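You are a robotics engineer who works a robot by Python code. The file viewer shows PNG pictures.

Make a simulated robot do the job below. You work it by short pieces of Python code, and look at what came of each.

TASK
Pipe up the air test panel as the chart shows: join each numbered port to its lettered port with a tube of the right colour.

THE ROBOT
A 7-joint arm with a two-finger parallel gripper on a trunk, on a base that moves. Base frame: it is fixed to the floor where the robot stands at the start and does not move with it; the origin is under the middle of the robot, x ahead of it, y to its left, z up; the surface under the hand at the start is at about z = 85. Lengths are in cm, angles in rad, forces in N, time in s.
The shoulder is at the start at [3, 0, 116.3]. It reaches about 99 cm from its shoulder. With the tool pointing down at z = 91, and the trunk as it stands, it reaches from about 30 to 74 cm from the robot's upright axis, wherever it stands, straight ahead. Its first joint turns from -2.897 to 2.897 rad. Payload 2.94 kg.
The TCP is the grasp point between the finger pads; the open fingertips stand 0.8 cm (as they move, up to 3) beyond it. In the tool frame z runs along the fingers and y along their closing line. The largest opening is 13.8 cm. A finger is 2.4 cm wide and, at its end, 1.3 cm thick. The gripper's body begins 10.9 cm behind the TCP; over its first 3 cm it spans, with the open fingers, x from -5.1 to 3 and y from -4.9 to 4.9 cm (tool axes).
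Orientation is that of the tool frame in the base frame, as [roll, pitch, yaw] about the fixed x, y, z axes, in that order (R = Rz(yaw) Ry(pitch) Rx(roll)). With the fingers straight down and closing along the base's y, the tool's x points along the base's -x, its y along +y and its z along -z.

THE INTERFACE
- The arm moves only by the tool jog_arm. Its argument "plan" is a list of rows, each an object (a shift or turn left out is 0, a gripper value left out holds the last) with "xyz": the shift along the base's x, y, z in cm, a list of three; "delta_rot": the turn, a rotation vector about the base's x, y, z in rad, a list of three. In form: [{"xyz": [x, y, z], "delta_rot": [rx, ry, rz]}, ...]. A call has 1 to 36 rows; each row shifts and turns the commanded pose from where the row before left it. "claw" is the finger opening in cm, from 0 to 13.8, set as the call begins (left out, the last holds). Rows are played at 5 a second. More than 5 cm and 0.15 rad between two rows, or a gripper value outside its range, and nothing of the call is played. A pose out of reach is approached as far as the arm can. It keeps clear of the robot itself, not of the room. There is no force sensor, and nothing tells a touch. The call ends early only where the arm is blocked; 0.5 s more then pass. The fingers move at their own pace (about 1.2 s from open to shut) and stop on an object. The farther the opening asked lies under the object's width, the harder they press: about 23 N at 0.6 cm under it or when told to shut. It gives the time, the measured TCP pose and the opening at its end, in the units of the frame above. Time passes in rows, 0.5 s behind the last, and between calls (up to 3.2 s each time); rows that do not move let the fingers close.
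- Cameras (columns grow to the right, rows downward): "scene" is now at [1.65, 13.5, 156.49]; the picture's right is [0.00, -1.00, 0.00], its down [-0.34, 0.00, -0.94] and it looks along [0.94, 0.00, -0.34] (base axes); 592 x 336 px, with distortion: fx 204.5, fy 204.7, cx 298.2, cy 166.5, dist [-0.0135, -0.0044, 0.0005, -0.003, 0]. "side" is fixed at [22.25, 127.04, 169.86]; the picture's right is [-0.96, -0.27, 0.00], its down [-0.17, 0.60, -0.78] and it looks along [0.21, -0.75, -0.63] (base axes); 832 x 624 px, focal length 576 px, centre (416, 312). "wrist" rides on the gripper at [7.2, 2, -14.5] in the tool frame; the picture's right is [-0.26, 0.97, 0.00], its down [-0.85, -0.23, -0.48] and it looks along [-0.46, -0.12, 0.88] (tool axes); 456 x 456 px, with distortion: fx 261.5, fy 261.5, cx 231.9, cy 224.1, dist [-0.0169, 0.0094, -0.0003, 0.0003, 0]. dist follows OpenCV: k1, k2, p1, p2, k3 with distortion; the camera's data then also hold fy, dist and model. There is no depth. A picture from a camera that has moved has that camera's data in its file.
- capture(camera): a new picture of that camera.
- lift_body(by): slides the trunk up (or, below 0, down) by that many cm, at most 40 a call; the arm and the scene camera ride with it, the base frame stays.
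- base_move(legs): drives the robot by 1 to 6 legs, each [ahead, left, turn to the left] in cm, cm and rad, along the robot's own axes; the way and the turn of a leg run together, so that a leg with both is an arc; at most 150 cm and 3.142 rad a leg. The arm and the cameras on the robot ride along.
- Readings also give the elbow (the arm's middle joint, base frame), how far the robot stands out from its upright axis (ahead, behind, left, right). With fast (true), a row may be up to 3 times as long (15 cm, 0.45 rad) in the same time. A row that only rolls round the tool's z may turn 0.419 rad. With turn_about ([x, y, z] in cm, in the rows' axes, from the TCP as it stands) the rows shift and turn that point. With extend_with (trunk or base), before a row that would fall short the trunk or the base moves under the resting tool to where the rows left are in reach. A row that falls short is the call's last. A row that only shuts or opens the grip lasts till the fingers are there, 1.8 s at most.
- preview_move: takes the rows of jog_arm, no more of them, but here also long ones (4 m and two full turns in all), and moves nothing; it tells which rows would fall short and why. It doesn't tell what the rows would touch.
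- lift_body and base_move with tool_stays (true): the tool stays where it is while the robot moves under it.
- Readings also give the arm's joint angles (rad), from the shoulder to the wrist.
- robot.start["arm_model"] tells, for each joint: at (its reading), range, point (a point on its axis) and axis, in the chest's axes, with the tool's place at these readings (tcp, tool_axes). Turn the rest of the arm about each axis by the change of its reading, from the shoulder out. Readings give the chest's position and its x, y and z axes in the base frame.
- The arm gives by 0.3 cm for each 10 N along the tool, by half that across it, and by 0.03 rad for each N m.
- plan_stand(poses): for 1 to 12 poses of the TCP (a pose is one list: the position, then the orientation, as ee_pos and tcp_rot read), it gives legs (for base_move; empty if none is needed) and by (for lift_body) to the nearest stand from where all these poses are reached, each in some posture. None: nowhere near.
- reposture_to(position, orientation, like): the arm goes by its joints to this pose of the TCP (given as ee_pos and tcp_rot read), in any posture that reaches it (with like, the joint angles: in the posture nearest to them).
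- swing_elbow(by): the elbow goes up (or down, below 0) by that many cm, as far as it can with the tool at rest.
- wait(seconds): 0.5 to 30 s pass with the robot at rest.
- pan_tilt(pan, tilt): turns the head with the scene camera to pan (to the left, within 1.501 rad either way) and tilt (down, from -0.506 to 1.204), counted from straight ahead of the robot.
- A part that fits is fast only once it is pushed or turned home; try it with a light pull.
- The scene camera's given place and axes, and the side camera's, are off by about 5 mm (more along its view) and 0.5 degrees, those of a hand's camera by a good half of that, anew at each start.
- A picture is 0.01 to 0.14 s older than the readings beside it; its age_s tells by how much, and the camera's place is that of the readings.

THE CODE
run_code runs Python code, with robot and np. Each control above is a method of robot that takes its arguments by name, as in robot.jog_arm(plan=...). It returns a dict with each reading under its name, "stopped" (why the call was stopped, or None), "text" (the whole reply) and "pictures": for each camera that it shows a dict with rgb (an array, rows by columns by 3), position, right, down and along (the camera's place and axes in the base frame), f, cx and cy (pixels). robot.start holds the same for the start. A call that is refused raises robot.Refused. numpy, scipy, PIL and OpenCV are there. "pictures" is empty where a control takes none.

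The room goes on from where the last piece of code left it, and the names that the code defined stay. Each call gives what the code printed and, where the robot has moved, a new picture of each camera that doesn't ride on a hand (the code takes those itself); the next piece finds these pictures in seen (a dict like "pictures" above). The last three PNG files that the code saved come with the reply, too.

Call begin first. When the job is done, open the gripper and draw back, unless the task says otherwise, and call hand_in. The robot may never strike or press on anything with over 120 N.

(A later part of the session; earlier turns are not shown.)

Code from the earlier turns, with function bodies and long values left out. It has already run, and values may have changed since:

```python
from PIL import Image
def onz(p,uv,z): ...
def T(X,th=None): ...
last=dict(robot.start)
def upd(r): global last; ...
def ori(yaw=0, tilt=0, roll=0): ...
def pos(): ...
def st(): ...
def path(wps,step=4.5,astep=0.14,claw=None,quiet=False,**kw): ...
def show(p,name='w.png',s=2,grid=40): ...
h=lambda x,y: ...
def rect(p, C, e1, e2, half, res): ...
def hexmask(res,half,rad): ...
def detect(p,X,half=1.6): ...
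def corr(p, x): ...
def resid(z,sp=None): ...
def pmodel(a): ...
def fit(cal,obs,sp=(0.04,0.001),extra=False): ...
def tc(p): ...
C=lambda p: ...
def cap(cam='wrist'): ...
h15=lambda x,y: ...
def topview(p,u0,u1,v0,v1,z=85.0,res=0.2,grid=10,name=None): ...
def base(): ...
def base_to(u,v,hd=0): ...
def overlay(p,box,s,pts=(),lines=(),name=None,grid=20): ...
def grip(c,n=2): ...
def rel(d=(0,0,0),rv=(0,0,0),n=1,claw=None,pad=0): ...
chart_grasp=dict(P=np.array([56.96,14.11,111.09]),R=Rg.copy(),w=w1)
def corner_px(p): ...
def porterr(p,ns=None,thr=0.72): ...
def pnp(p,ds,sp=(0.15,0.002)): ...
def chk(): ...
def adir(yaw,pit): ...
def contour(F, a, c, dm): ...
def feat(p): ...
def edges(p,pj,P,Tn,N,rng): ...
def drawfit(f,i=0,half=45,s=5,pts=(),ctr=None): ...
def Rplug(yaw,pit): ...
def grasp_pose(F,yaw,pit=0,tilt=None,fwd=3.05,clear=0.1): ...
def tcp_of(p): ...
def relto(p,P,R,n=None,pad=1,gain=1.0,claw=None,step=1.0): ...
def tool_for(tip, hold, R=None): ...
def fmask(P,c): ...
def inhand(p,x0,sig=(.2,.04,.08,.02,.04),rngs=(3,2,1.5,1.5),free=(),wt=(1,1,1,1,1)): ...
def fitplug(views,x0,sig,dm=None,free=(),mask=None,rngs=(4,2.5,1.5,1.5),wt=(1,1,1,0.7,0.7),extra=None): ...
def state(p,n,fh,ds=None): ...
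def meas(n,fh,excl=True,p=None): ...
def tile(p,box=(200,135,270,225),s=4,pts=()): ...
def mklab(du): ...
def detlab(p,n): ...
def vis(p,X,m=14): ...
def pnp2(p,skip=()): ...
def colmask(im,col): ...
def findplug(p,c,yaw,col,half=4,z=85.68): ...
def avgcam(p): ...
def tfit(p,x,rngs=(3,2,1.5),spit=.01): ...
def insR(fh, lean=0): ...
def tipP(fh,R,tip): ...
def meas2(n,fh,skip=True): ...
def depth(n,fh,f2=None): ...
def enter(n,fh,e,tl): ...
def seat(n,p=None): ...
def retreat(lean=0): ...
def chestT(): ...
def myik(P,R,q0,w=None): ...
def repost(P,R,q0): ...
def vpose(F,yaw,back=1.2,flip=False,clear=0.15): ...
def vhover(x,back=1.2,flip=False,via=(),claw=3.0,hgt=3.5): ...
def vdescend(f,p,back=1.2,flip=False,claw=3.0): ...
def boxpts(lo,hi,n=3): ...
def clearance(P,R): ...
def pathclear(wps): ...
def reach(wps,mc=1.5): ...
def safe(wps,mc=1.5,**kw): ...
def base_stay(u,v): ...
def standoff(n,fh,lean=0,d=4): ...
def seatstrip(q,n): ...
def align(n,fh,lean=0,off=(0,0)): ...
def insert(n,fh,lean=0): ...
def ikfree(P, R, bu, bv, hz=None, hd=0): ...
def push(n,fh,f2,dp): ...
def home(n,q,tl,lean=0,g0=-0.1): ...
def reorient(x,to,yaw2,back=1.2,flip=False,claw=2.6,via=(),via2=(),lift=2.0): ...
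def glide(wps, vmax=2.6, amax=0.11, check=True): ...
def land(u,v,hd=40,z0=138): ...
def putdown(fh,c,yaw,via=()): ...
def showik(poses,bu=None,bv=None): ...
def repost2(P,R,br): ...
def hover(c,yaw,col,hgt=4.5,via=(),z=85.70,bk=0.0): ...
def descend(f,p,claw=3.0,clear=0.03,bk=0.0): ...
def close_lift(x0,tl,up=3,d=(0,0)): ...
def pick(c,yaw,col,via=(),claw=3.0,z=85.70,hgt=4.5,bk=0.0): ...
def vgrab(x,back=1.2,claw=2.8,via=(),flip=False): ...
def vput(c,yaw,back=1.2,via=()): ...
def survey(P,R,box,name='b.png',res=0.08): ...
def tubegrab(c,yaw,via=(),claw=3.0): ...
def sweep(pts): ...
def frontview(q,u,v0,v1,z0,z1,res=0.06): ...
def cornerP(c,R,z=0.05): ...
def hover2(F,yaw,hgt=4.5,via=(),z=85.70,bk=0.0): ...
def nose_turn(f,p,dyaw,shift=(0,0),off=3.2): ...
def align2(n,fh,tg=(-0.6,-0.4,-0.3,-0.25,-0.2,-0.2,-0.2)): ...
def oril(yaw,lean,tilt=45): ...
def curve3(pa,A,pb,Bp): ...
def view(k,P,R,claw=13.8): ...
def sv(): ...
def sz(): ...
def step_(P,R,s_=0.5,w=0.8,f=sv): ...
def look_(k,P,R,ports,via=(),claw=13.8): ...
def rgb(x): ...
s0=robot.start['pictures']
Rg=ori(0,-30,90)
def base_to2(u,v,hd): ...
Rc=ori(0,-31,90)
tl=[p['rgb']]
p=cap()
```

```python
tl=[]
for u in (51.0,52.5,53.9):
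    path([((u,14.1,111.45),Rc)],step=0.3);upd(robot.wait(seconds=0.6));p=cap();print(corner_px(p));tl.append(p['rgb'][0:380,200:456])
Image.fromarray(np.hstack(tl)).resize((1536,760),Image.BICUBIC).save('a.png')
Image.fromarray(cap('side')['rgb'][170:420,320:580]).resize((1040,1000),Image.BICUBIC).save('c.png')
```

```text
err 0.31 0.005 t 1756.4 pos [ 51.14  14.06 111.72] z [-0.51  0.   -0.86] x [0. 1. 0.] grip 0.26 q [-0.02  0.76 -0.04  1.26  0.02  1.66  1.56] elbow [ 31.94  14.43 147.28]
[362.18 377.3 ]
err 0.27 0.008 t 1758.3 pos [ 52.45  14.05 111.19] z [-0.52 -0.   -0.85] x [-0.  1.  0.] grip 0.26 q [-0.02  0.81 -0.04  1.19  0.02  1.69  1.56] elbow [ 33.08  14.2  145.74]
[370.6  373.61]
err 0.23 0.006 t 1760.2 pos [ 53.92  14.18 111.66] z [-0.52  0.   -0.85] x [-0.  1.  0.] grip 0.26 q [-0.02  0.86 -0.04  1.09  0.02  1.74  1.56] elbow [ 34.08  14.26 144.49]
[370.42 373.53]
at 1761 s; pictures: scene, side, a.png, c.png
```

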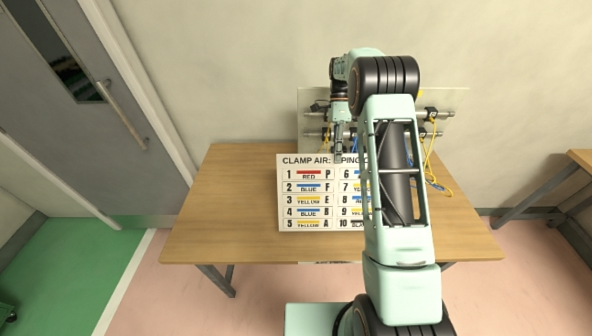

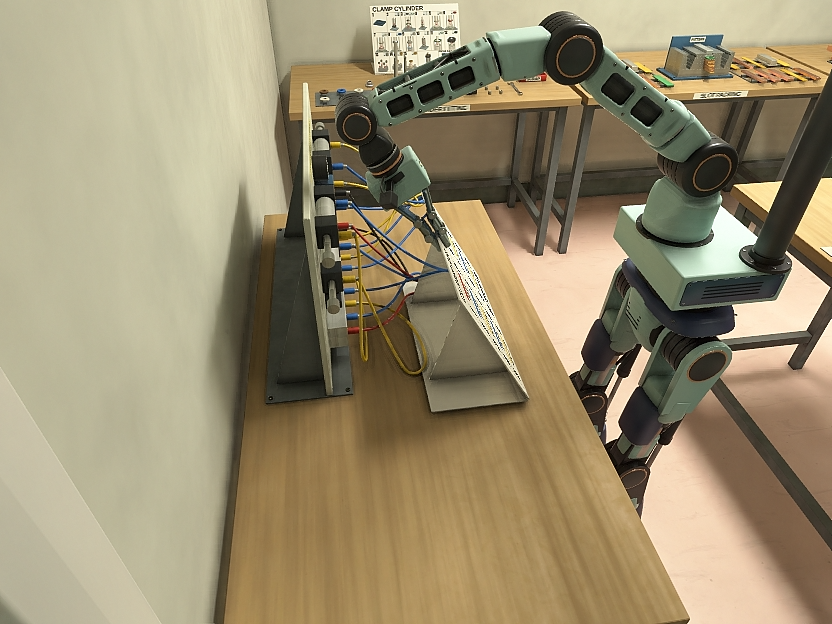

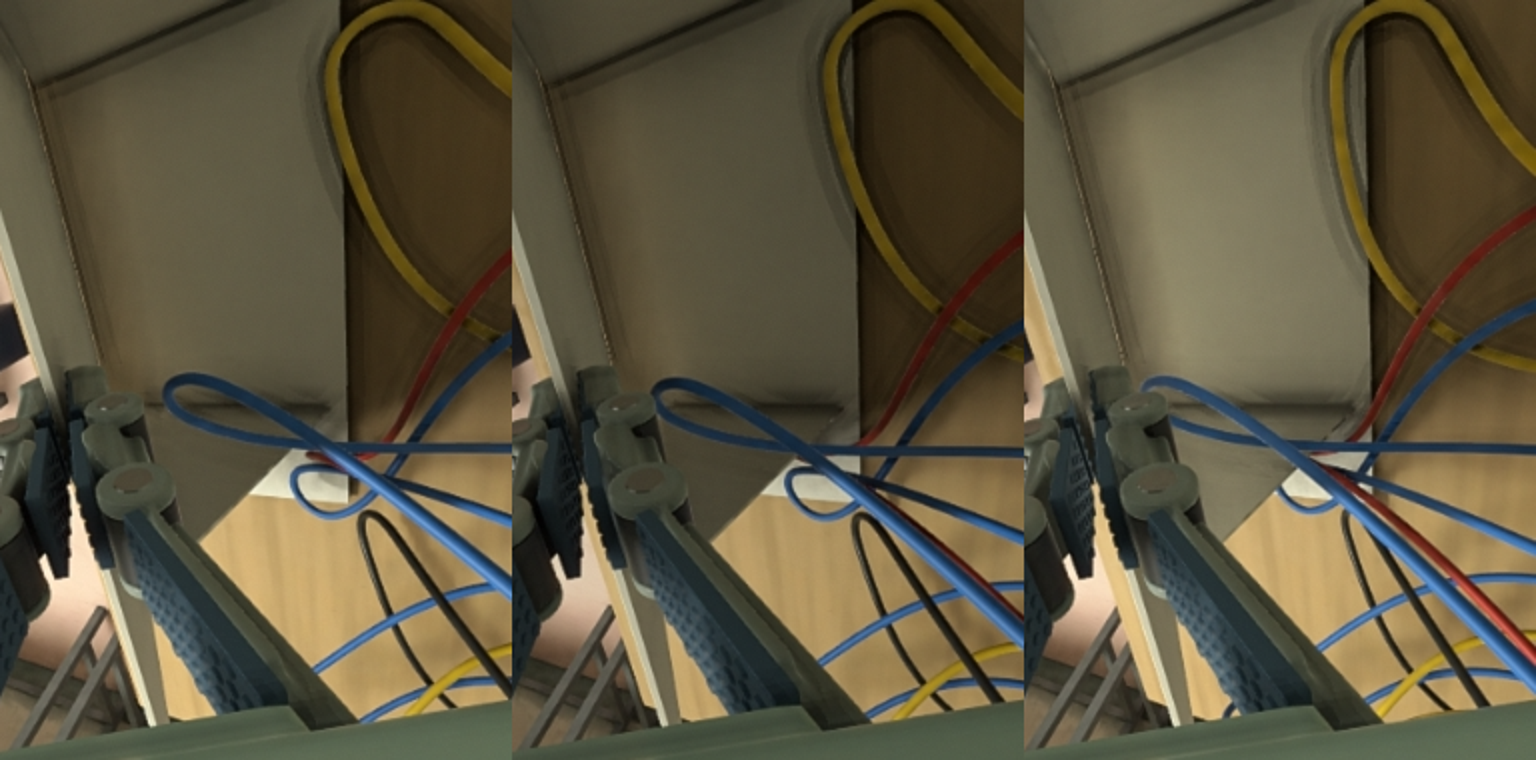

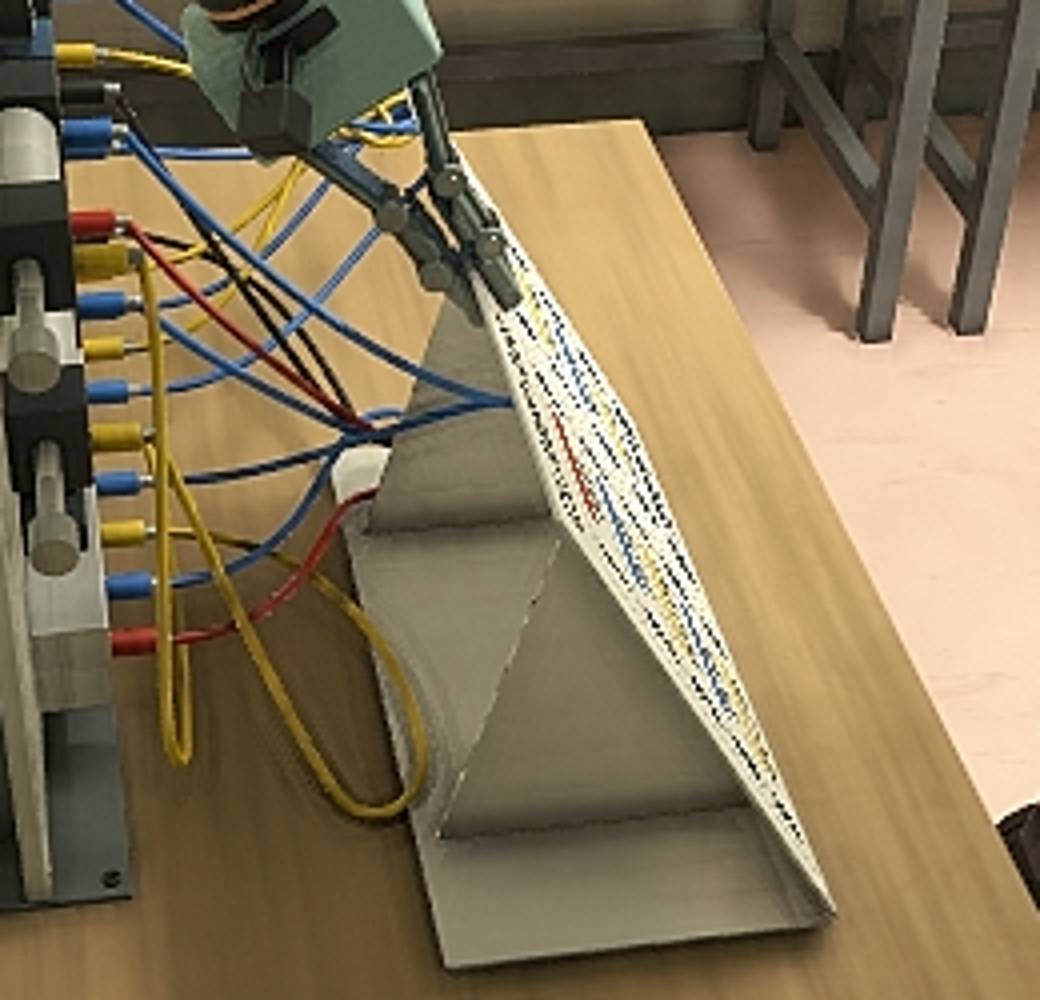

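```python
path([((54.4,14.1,111.45),Rc)],step=0.3)
path([((54.45,14.1,111.1),ori(0,-30.2,90))],step=0.15,astep=0.005);upd(robot.wait(seconds=0.6));p=cap();print(corner_px(p))
if corner_px(p)[0]>368: rel((0,0,-0.2),pad=2);p=cap();print(corner_px(p),pos())
grip(1.5,4);grip(4,4);p2=cap();print(corner_px(p2))
rel(-6*Rg[:,2],n=6);rel(-4*Rg[:,2]+[-2,0,2],n=3);upd(robot.wait(seconds=1));st()
Image.fromarray(np.hstack([p['rgb'],p2['rgb'],cap()['rgb']])).save('a.png')
s1=cap('side');Image.fromarray(np.hstack([s0['side']['rgb'][170:430,320:560],s1['rgb'][170:430,320:560]])).resize((1440,780),Image.BICUBIC).save('c.png')
```

```text
err 0.08 0.008 t 1761.7 pos [ 54.43  14.05 111.51] z [-0.51 -0.   -0.86] x [ 0.01  1.   -0.  ] grip 0.26 q [-0.02  0.87 -0.04  1.07  0.02  1.75  1.57] elbow [ 34.44  14.33 143.99]
err 0.19 0.009 t 1762.6 pos [ 54.47  14.27 111.01] z [-0.51 -0.   -0.86] x [-0.01  1.   -0.  ] grip 0.26 q [-0.03  0.87 -0.04  1.07  0.02  1.73  1.56] elbow [ 34.88  14.6  144.26]
[370.18 373.55]
[369.26 372.71] [ 54.59  14.11 111.01]
[367.56 371.19]
t 1769.8 pos [ 57.03  14.17 119.21] z [-0.5  -0.   -0.86] x [-0.  1. -0.] grip 4.01 q [-0.02  0.93 -0.04  0.72  0.03  2.01  1.56] elbow [ 35.88  14.31 142.25]
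at 1770 s; pictures: scene, side, a.png, c.png
```

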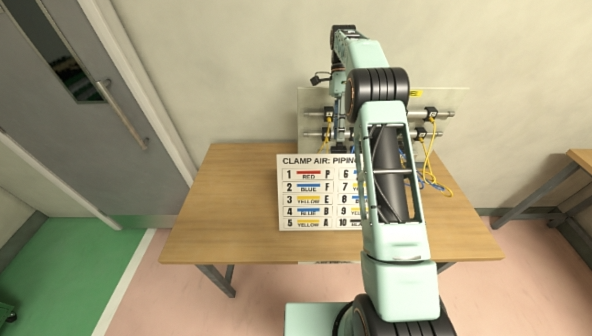

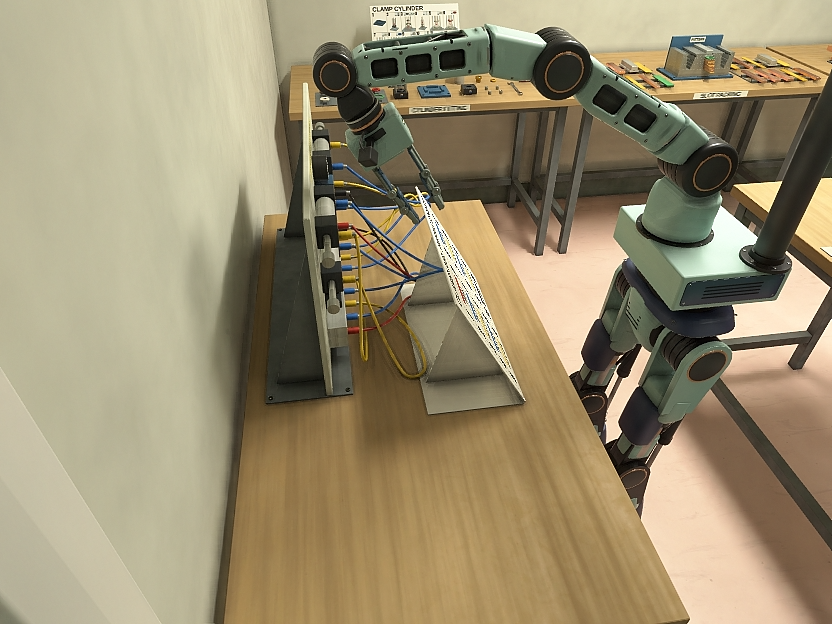

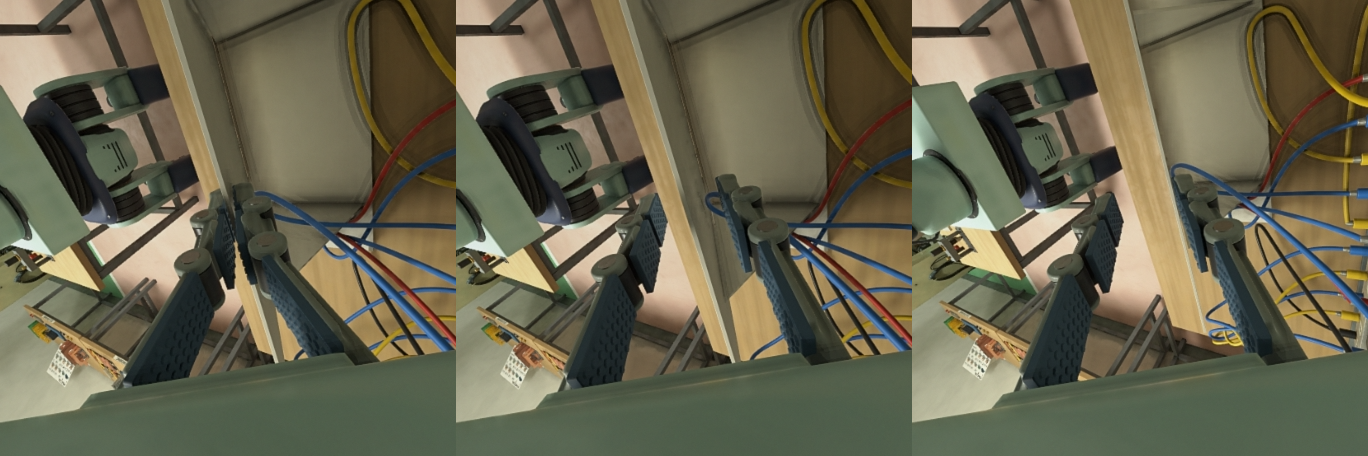

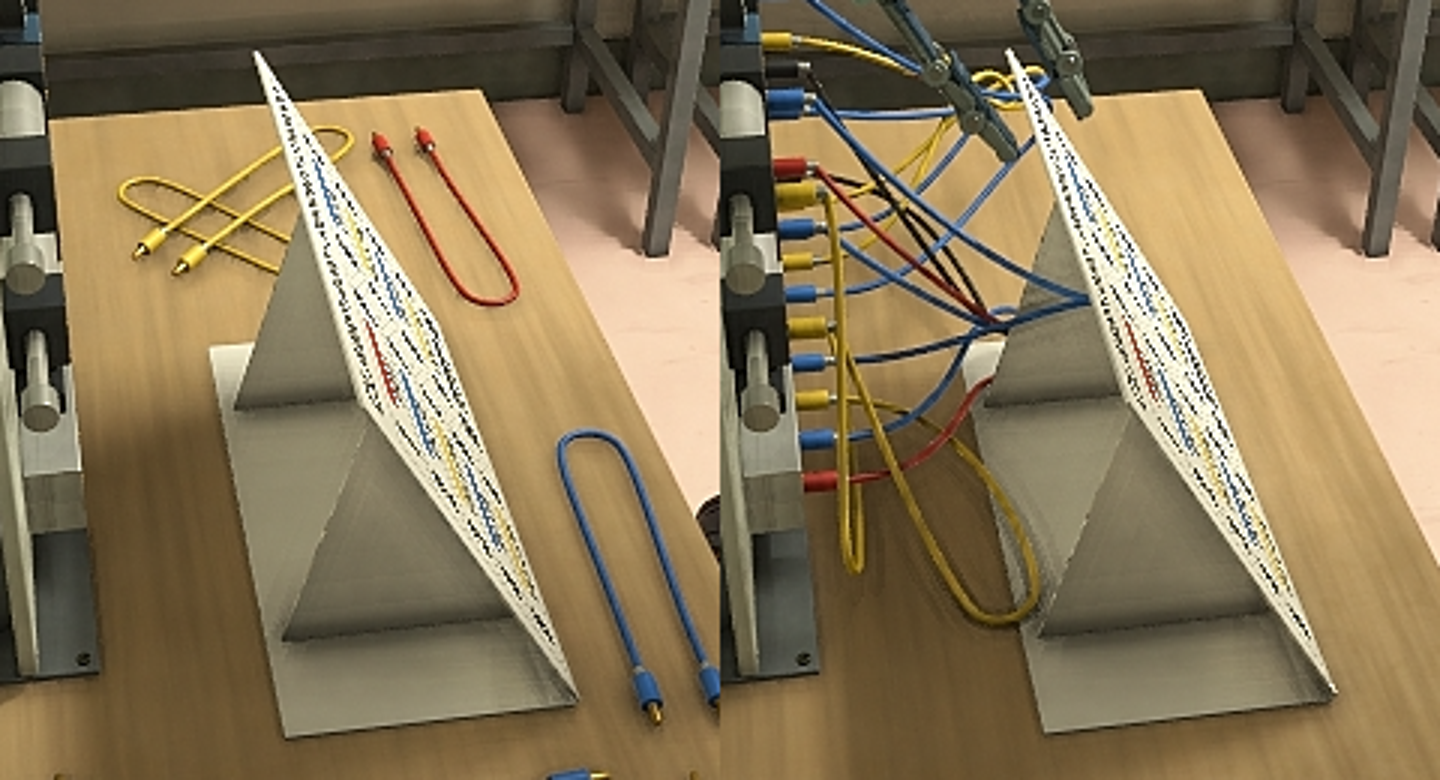

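```python
for a,b,z in [((320+287/3,170+738/3),(320+(1044-720)/3,170+733/3),85.2),((320+578/3,170+702/3),(320+(1336-720)/3,170+697/3),85.2),((320+254/3,170+50/3),(320+(1008-720)/3,170+48/3),111.5)]:
    print(T(onz(s1,b,z))-T(onz(s0['side'],a,z)))
safe([((54,14,124),ori(0,-10,90)),((52,14,127),ori(0,10,120))],quiet=True)
base_stay(2,22)
safe([((54,12,127),oril(0,-5,35))],quiet=True)
pa=look_('last',(64,8,122),oril(0,-5,35),['A','B','M','E','1','2','3'])
show(pa,'w.png',2)
```

```text
[-2.41 -0.06  0.  ]
[-2.58 -0.05  0.  ]
[-2.54  0.05  0.  ]
err 0.51 0.005 t 1771.8 pos [ 52.5   13.94 126.9 ] z [ 0.17  0.01 -0.98] x [0.49 0.87 0.09] grip 4.01 q [-0.07  0.13 -0.08  1.68  0.02  1.15  2.08] elbow [ 12.81  14.07 158.64]
base [ 1.68 21.76 -0.  ] None
t 1773.8 pos [ 52.52  14.03 126.95] z [ 0.17  0.01 -0.99] x [0.49 0.87 0.09] grip 4.01 q [ 0.05  0.16 -0.15  1.65  0.07  1.17  1.87] elbow [ 13.81  20.85 158.66]
last 3 0.05: A 0.07(20) B -0.05(26) M -0.02(30) E 0.03(23) 1 0.10(34) 2 0.07(32) 3 0.18(29)
at 1779 s; pictures: scene, side, w.png
```

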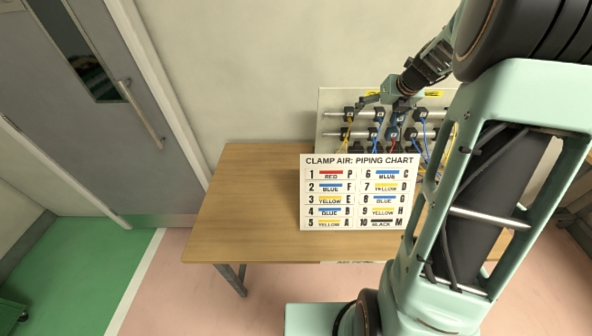

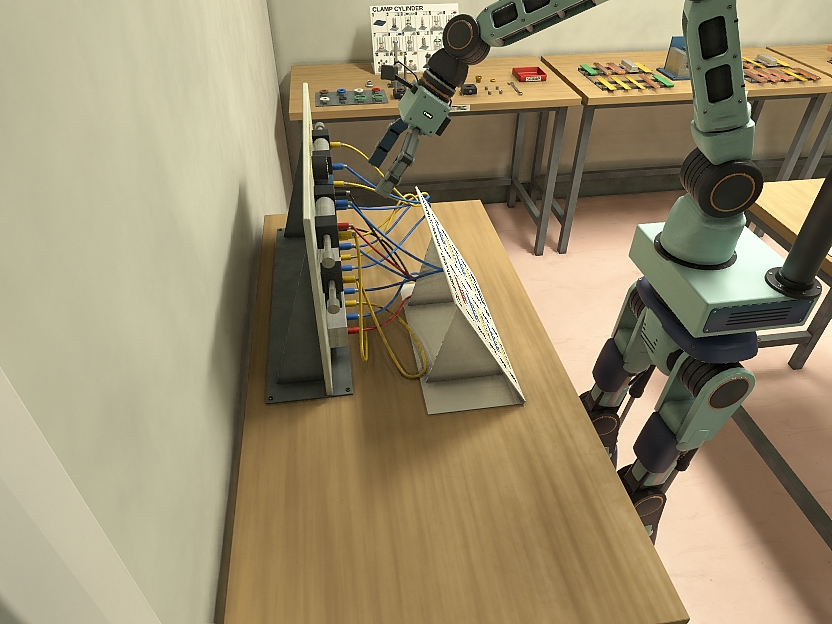

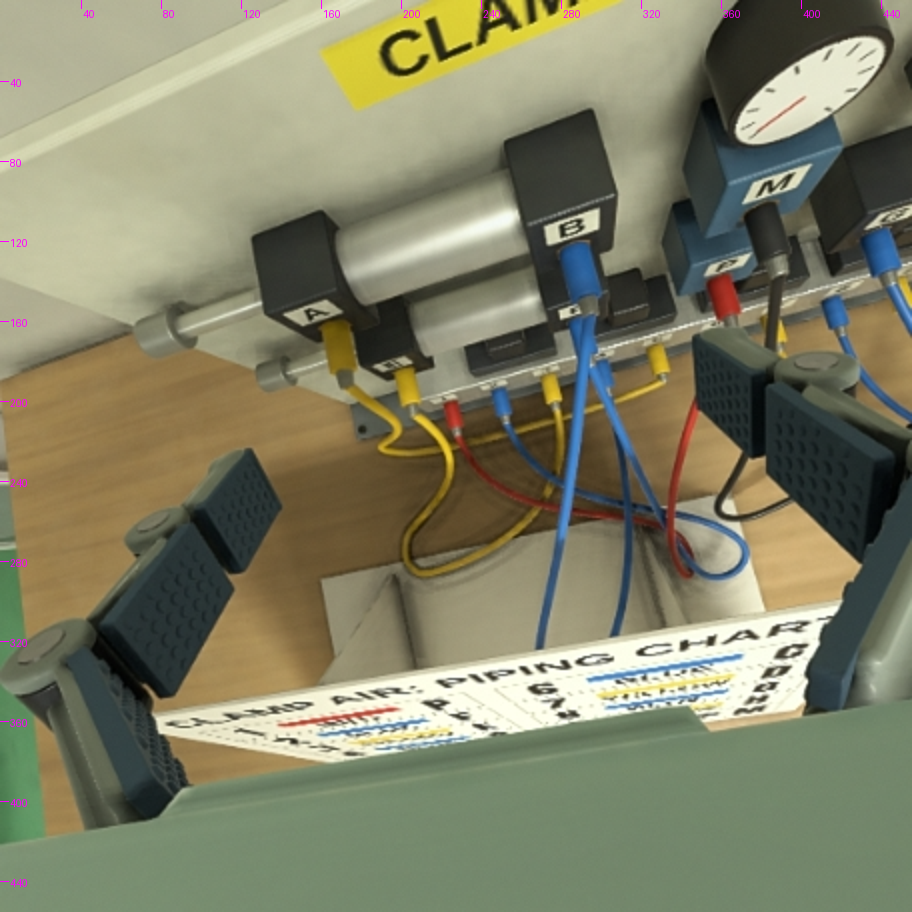

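```python
safe([((56,14,130),oril(0,-5,30)),((48,20,132),ori(15,15,180))],claw=13.8,quiet=True)
base_to2(-8,26,0);upd(robot.wait(seconds=3));st()
q=cap('scene');Image.fromarray(q['rgb'][70:230,280:480]).resize((1200,960),Image.BICUBIC).save('s.png')
Image.fromarray(cap('side')['rgb'][110:430,280:560]).resize((980,1120),Image.BICUBIC).save('c.png')
```

```text
err 0.44 0.005 t 1782.3 pos [ 48.31  19.69 132.02] z [ 0.25  0.06 -0.97] x [0.93 0.25 0.26] grip 13.75 q [-1.41  0.39 -1.86  1.76  0.55  1.32  2.35] elbow [  9.93  33.9  157.31]
base [-8.01 25.5   0.01] None
t 1787.0 pos [ 38.39  24.09 131.96] z [ 0.25  0.06 -0.97] x [0.93 0.25 0.26] grip 13.81 q [-1.41  0.39 -1.86  1.76  0.55  1.32  2.35] elbow [  0.45  37.94 157.21]
at 1787 s; pictures: scene, side, s.png, c.png
```

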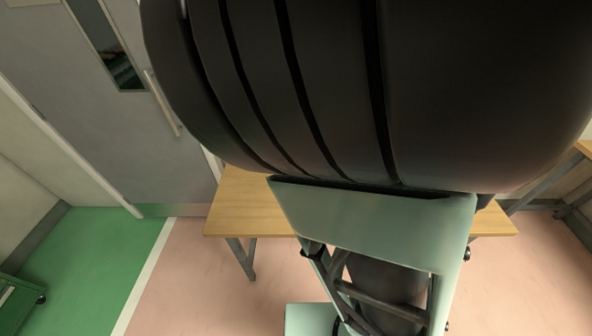

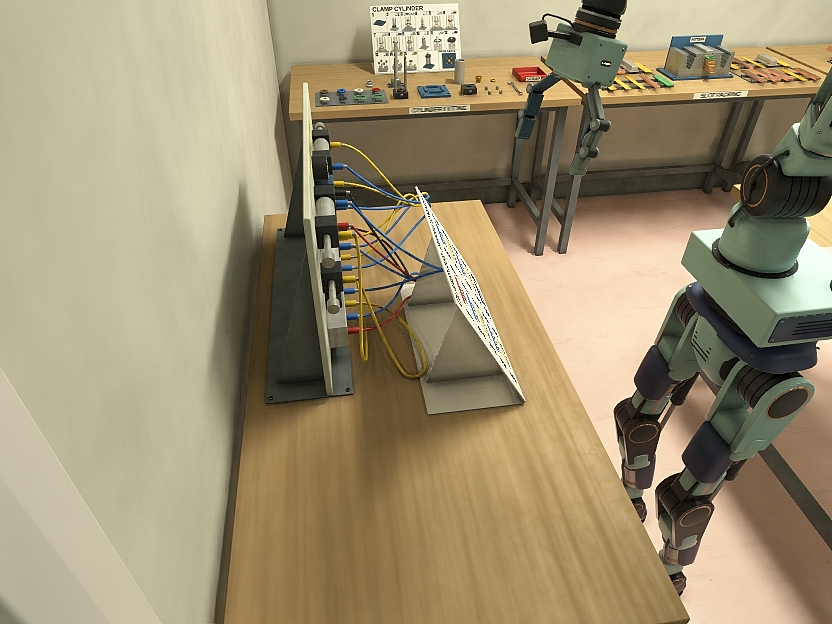

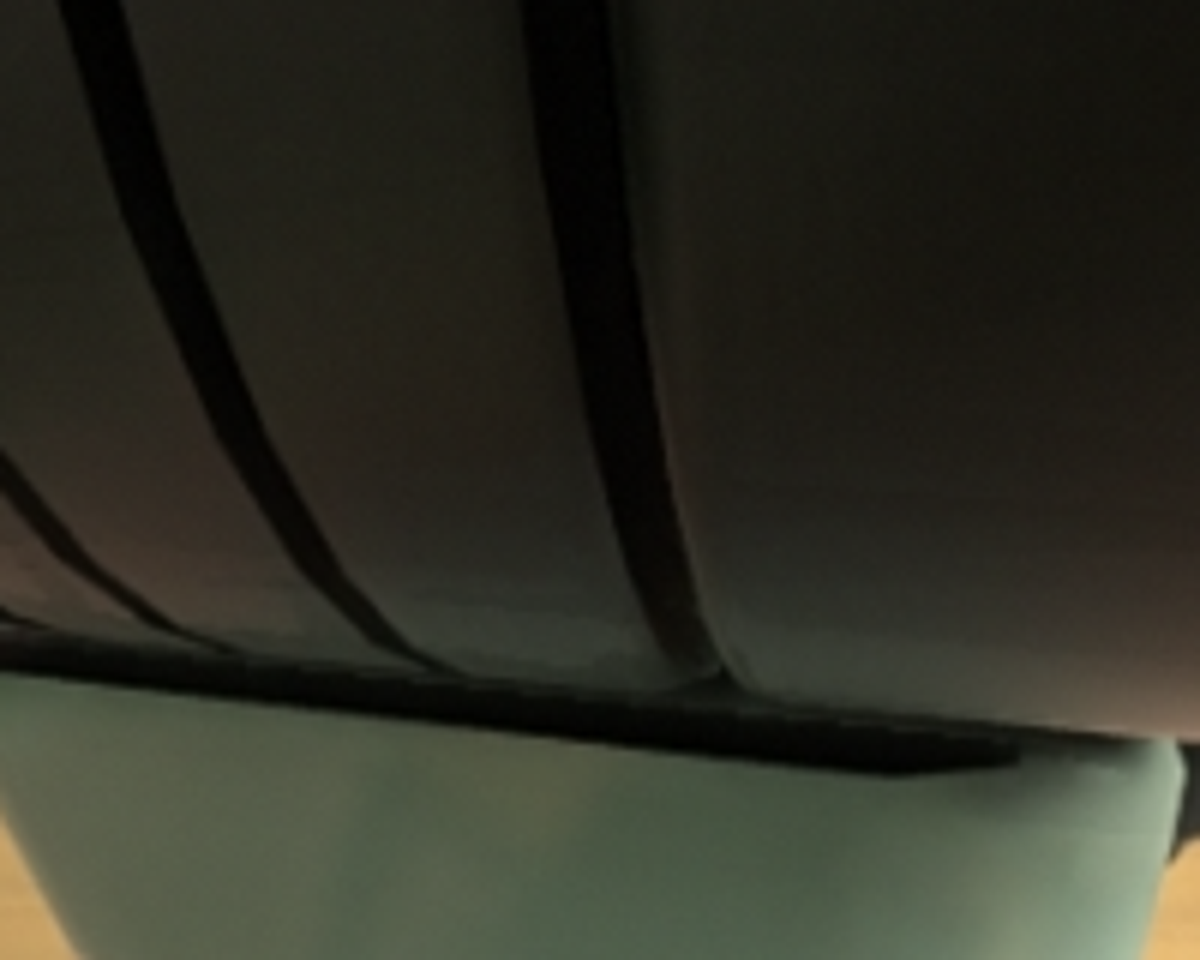

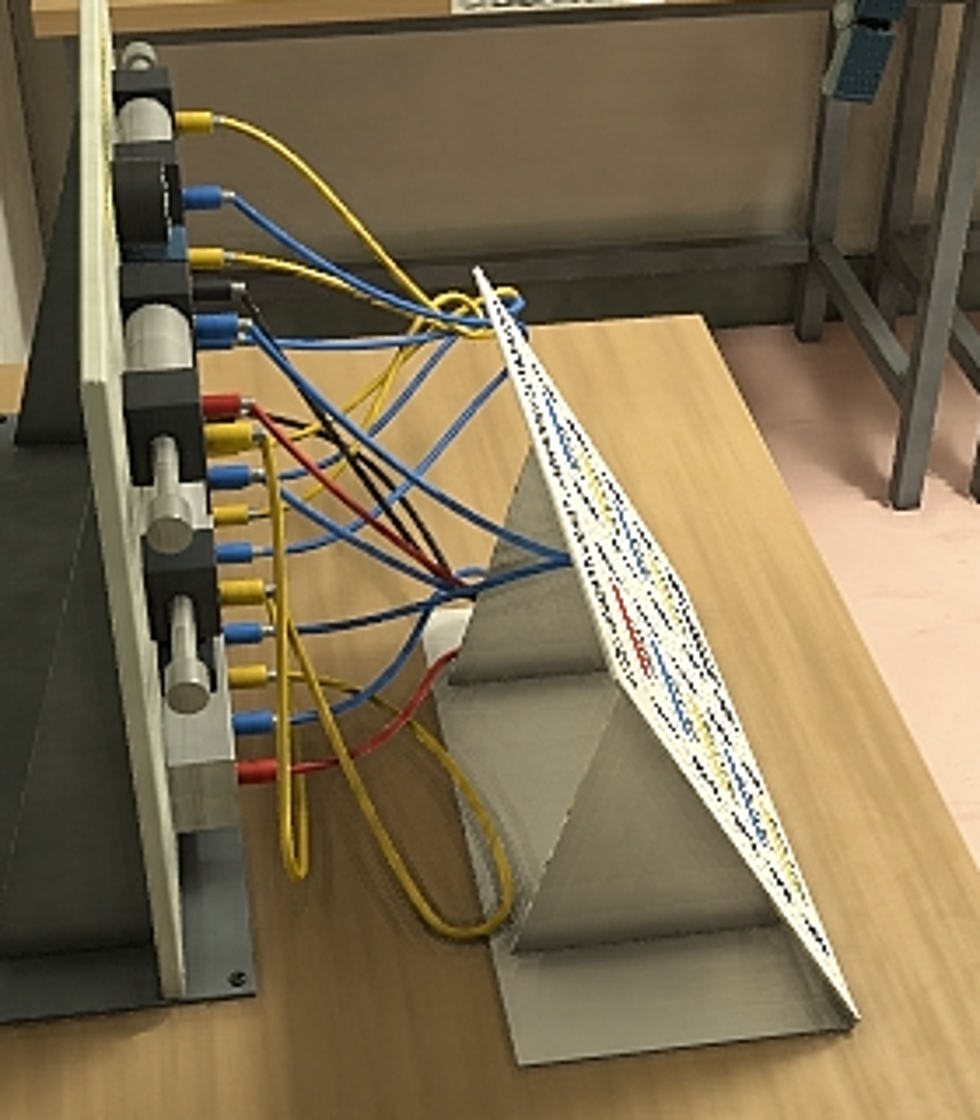

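```python
repost2(np.array([38,34,130.]),ori(60,5,180),'A');upd(robot.wait(seconds=1))
q=cap('scene');Image.fromarray(q['rgb'][70:230,280:480]).resize((1200,960),Image.BICUBIC).save('s.png')
```

```text
None t 1791.3 pos [ 37.93  33.95 130.39] z [ 0.04  0.08 -1.  ] x [0.5  0.86 0.09] grip 13.81 q [-0.14  0.1  -0.    1.6   0.07  1.38  2.23] elbow [  2.14  27.22 159.06]
at 1792 s; pictures: scene, side, s.png
```

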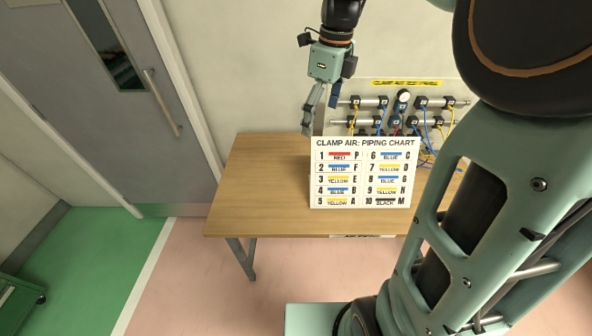

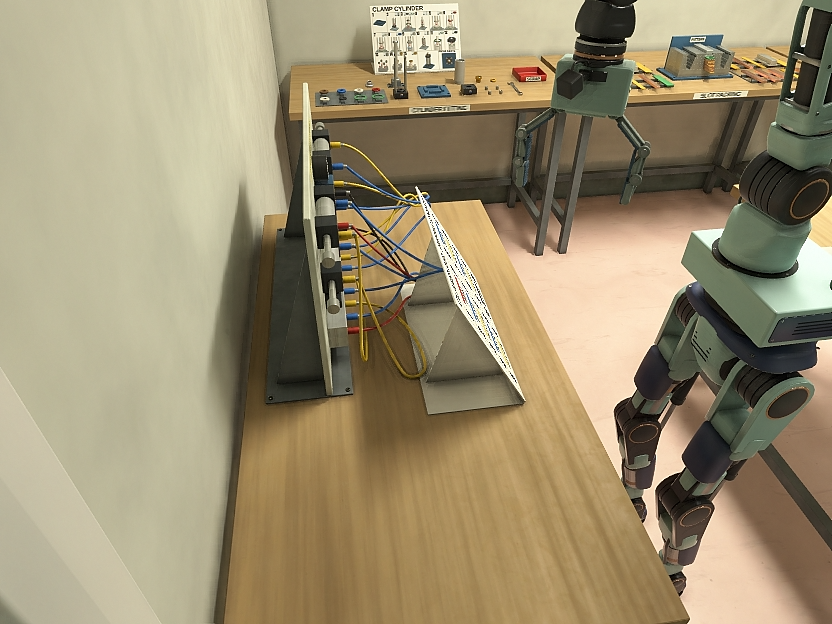

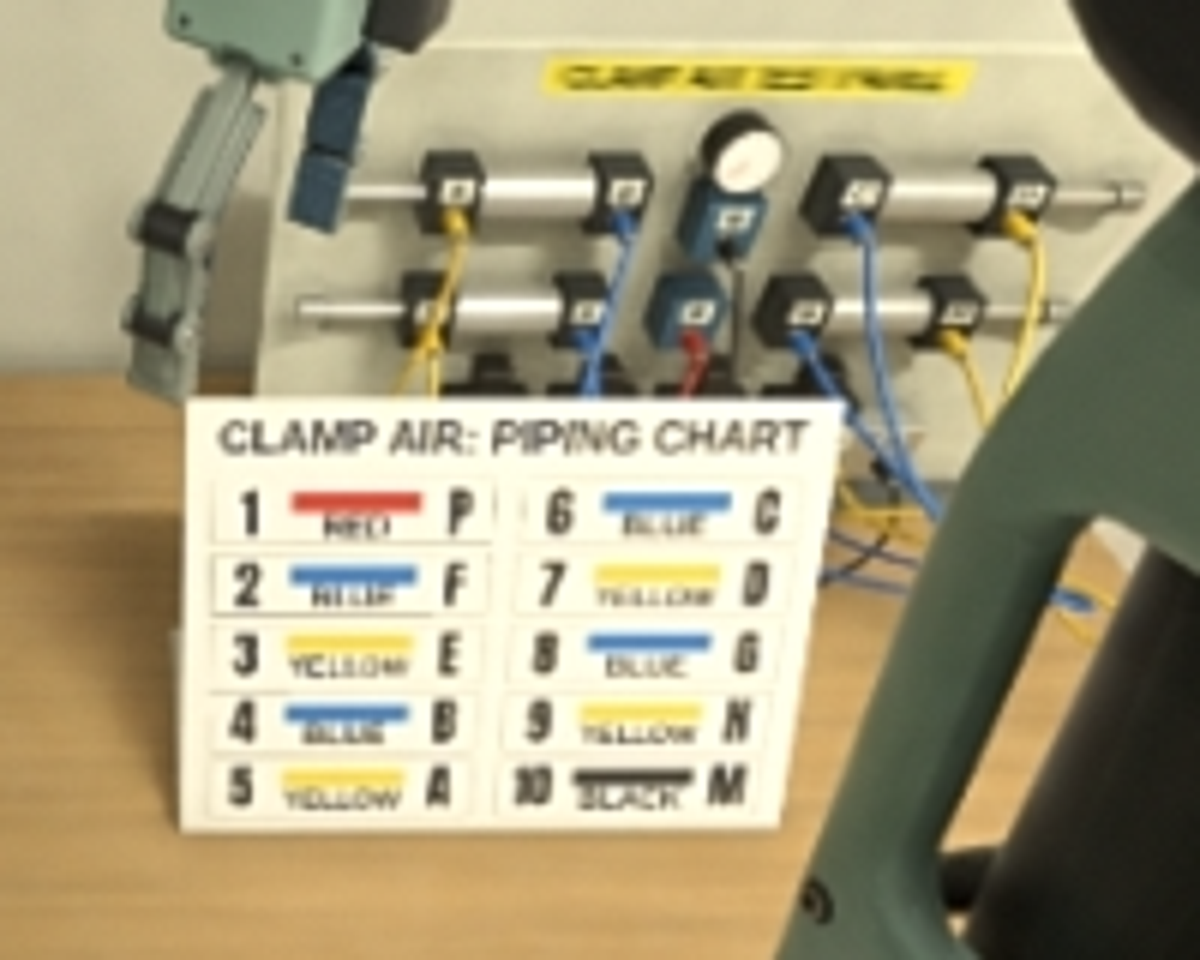

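Request:
hand_in()

```text
Handed in.
```

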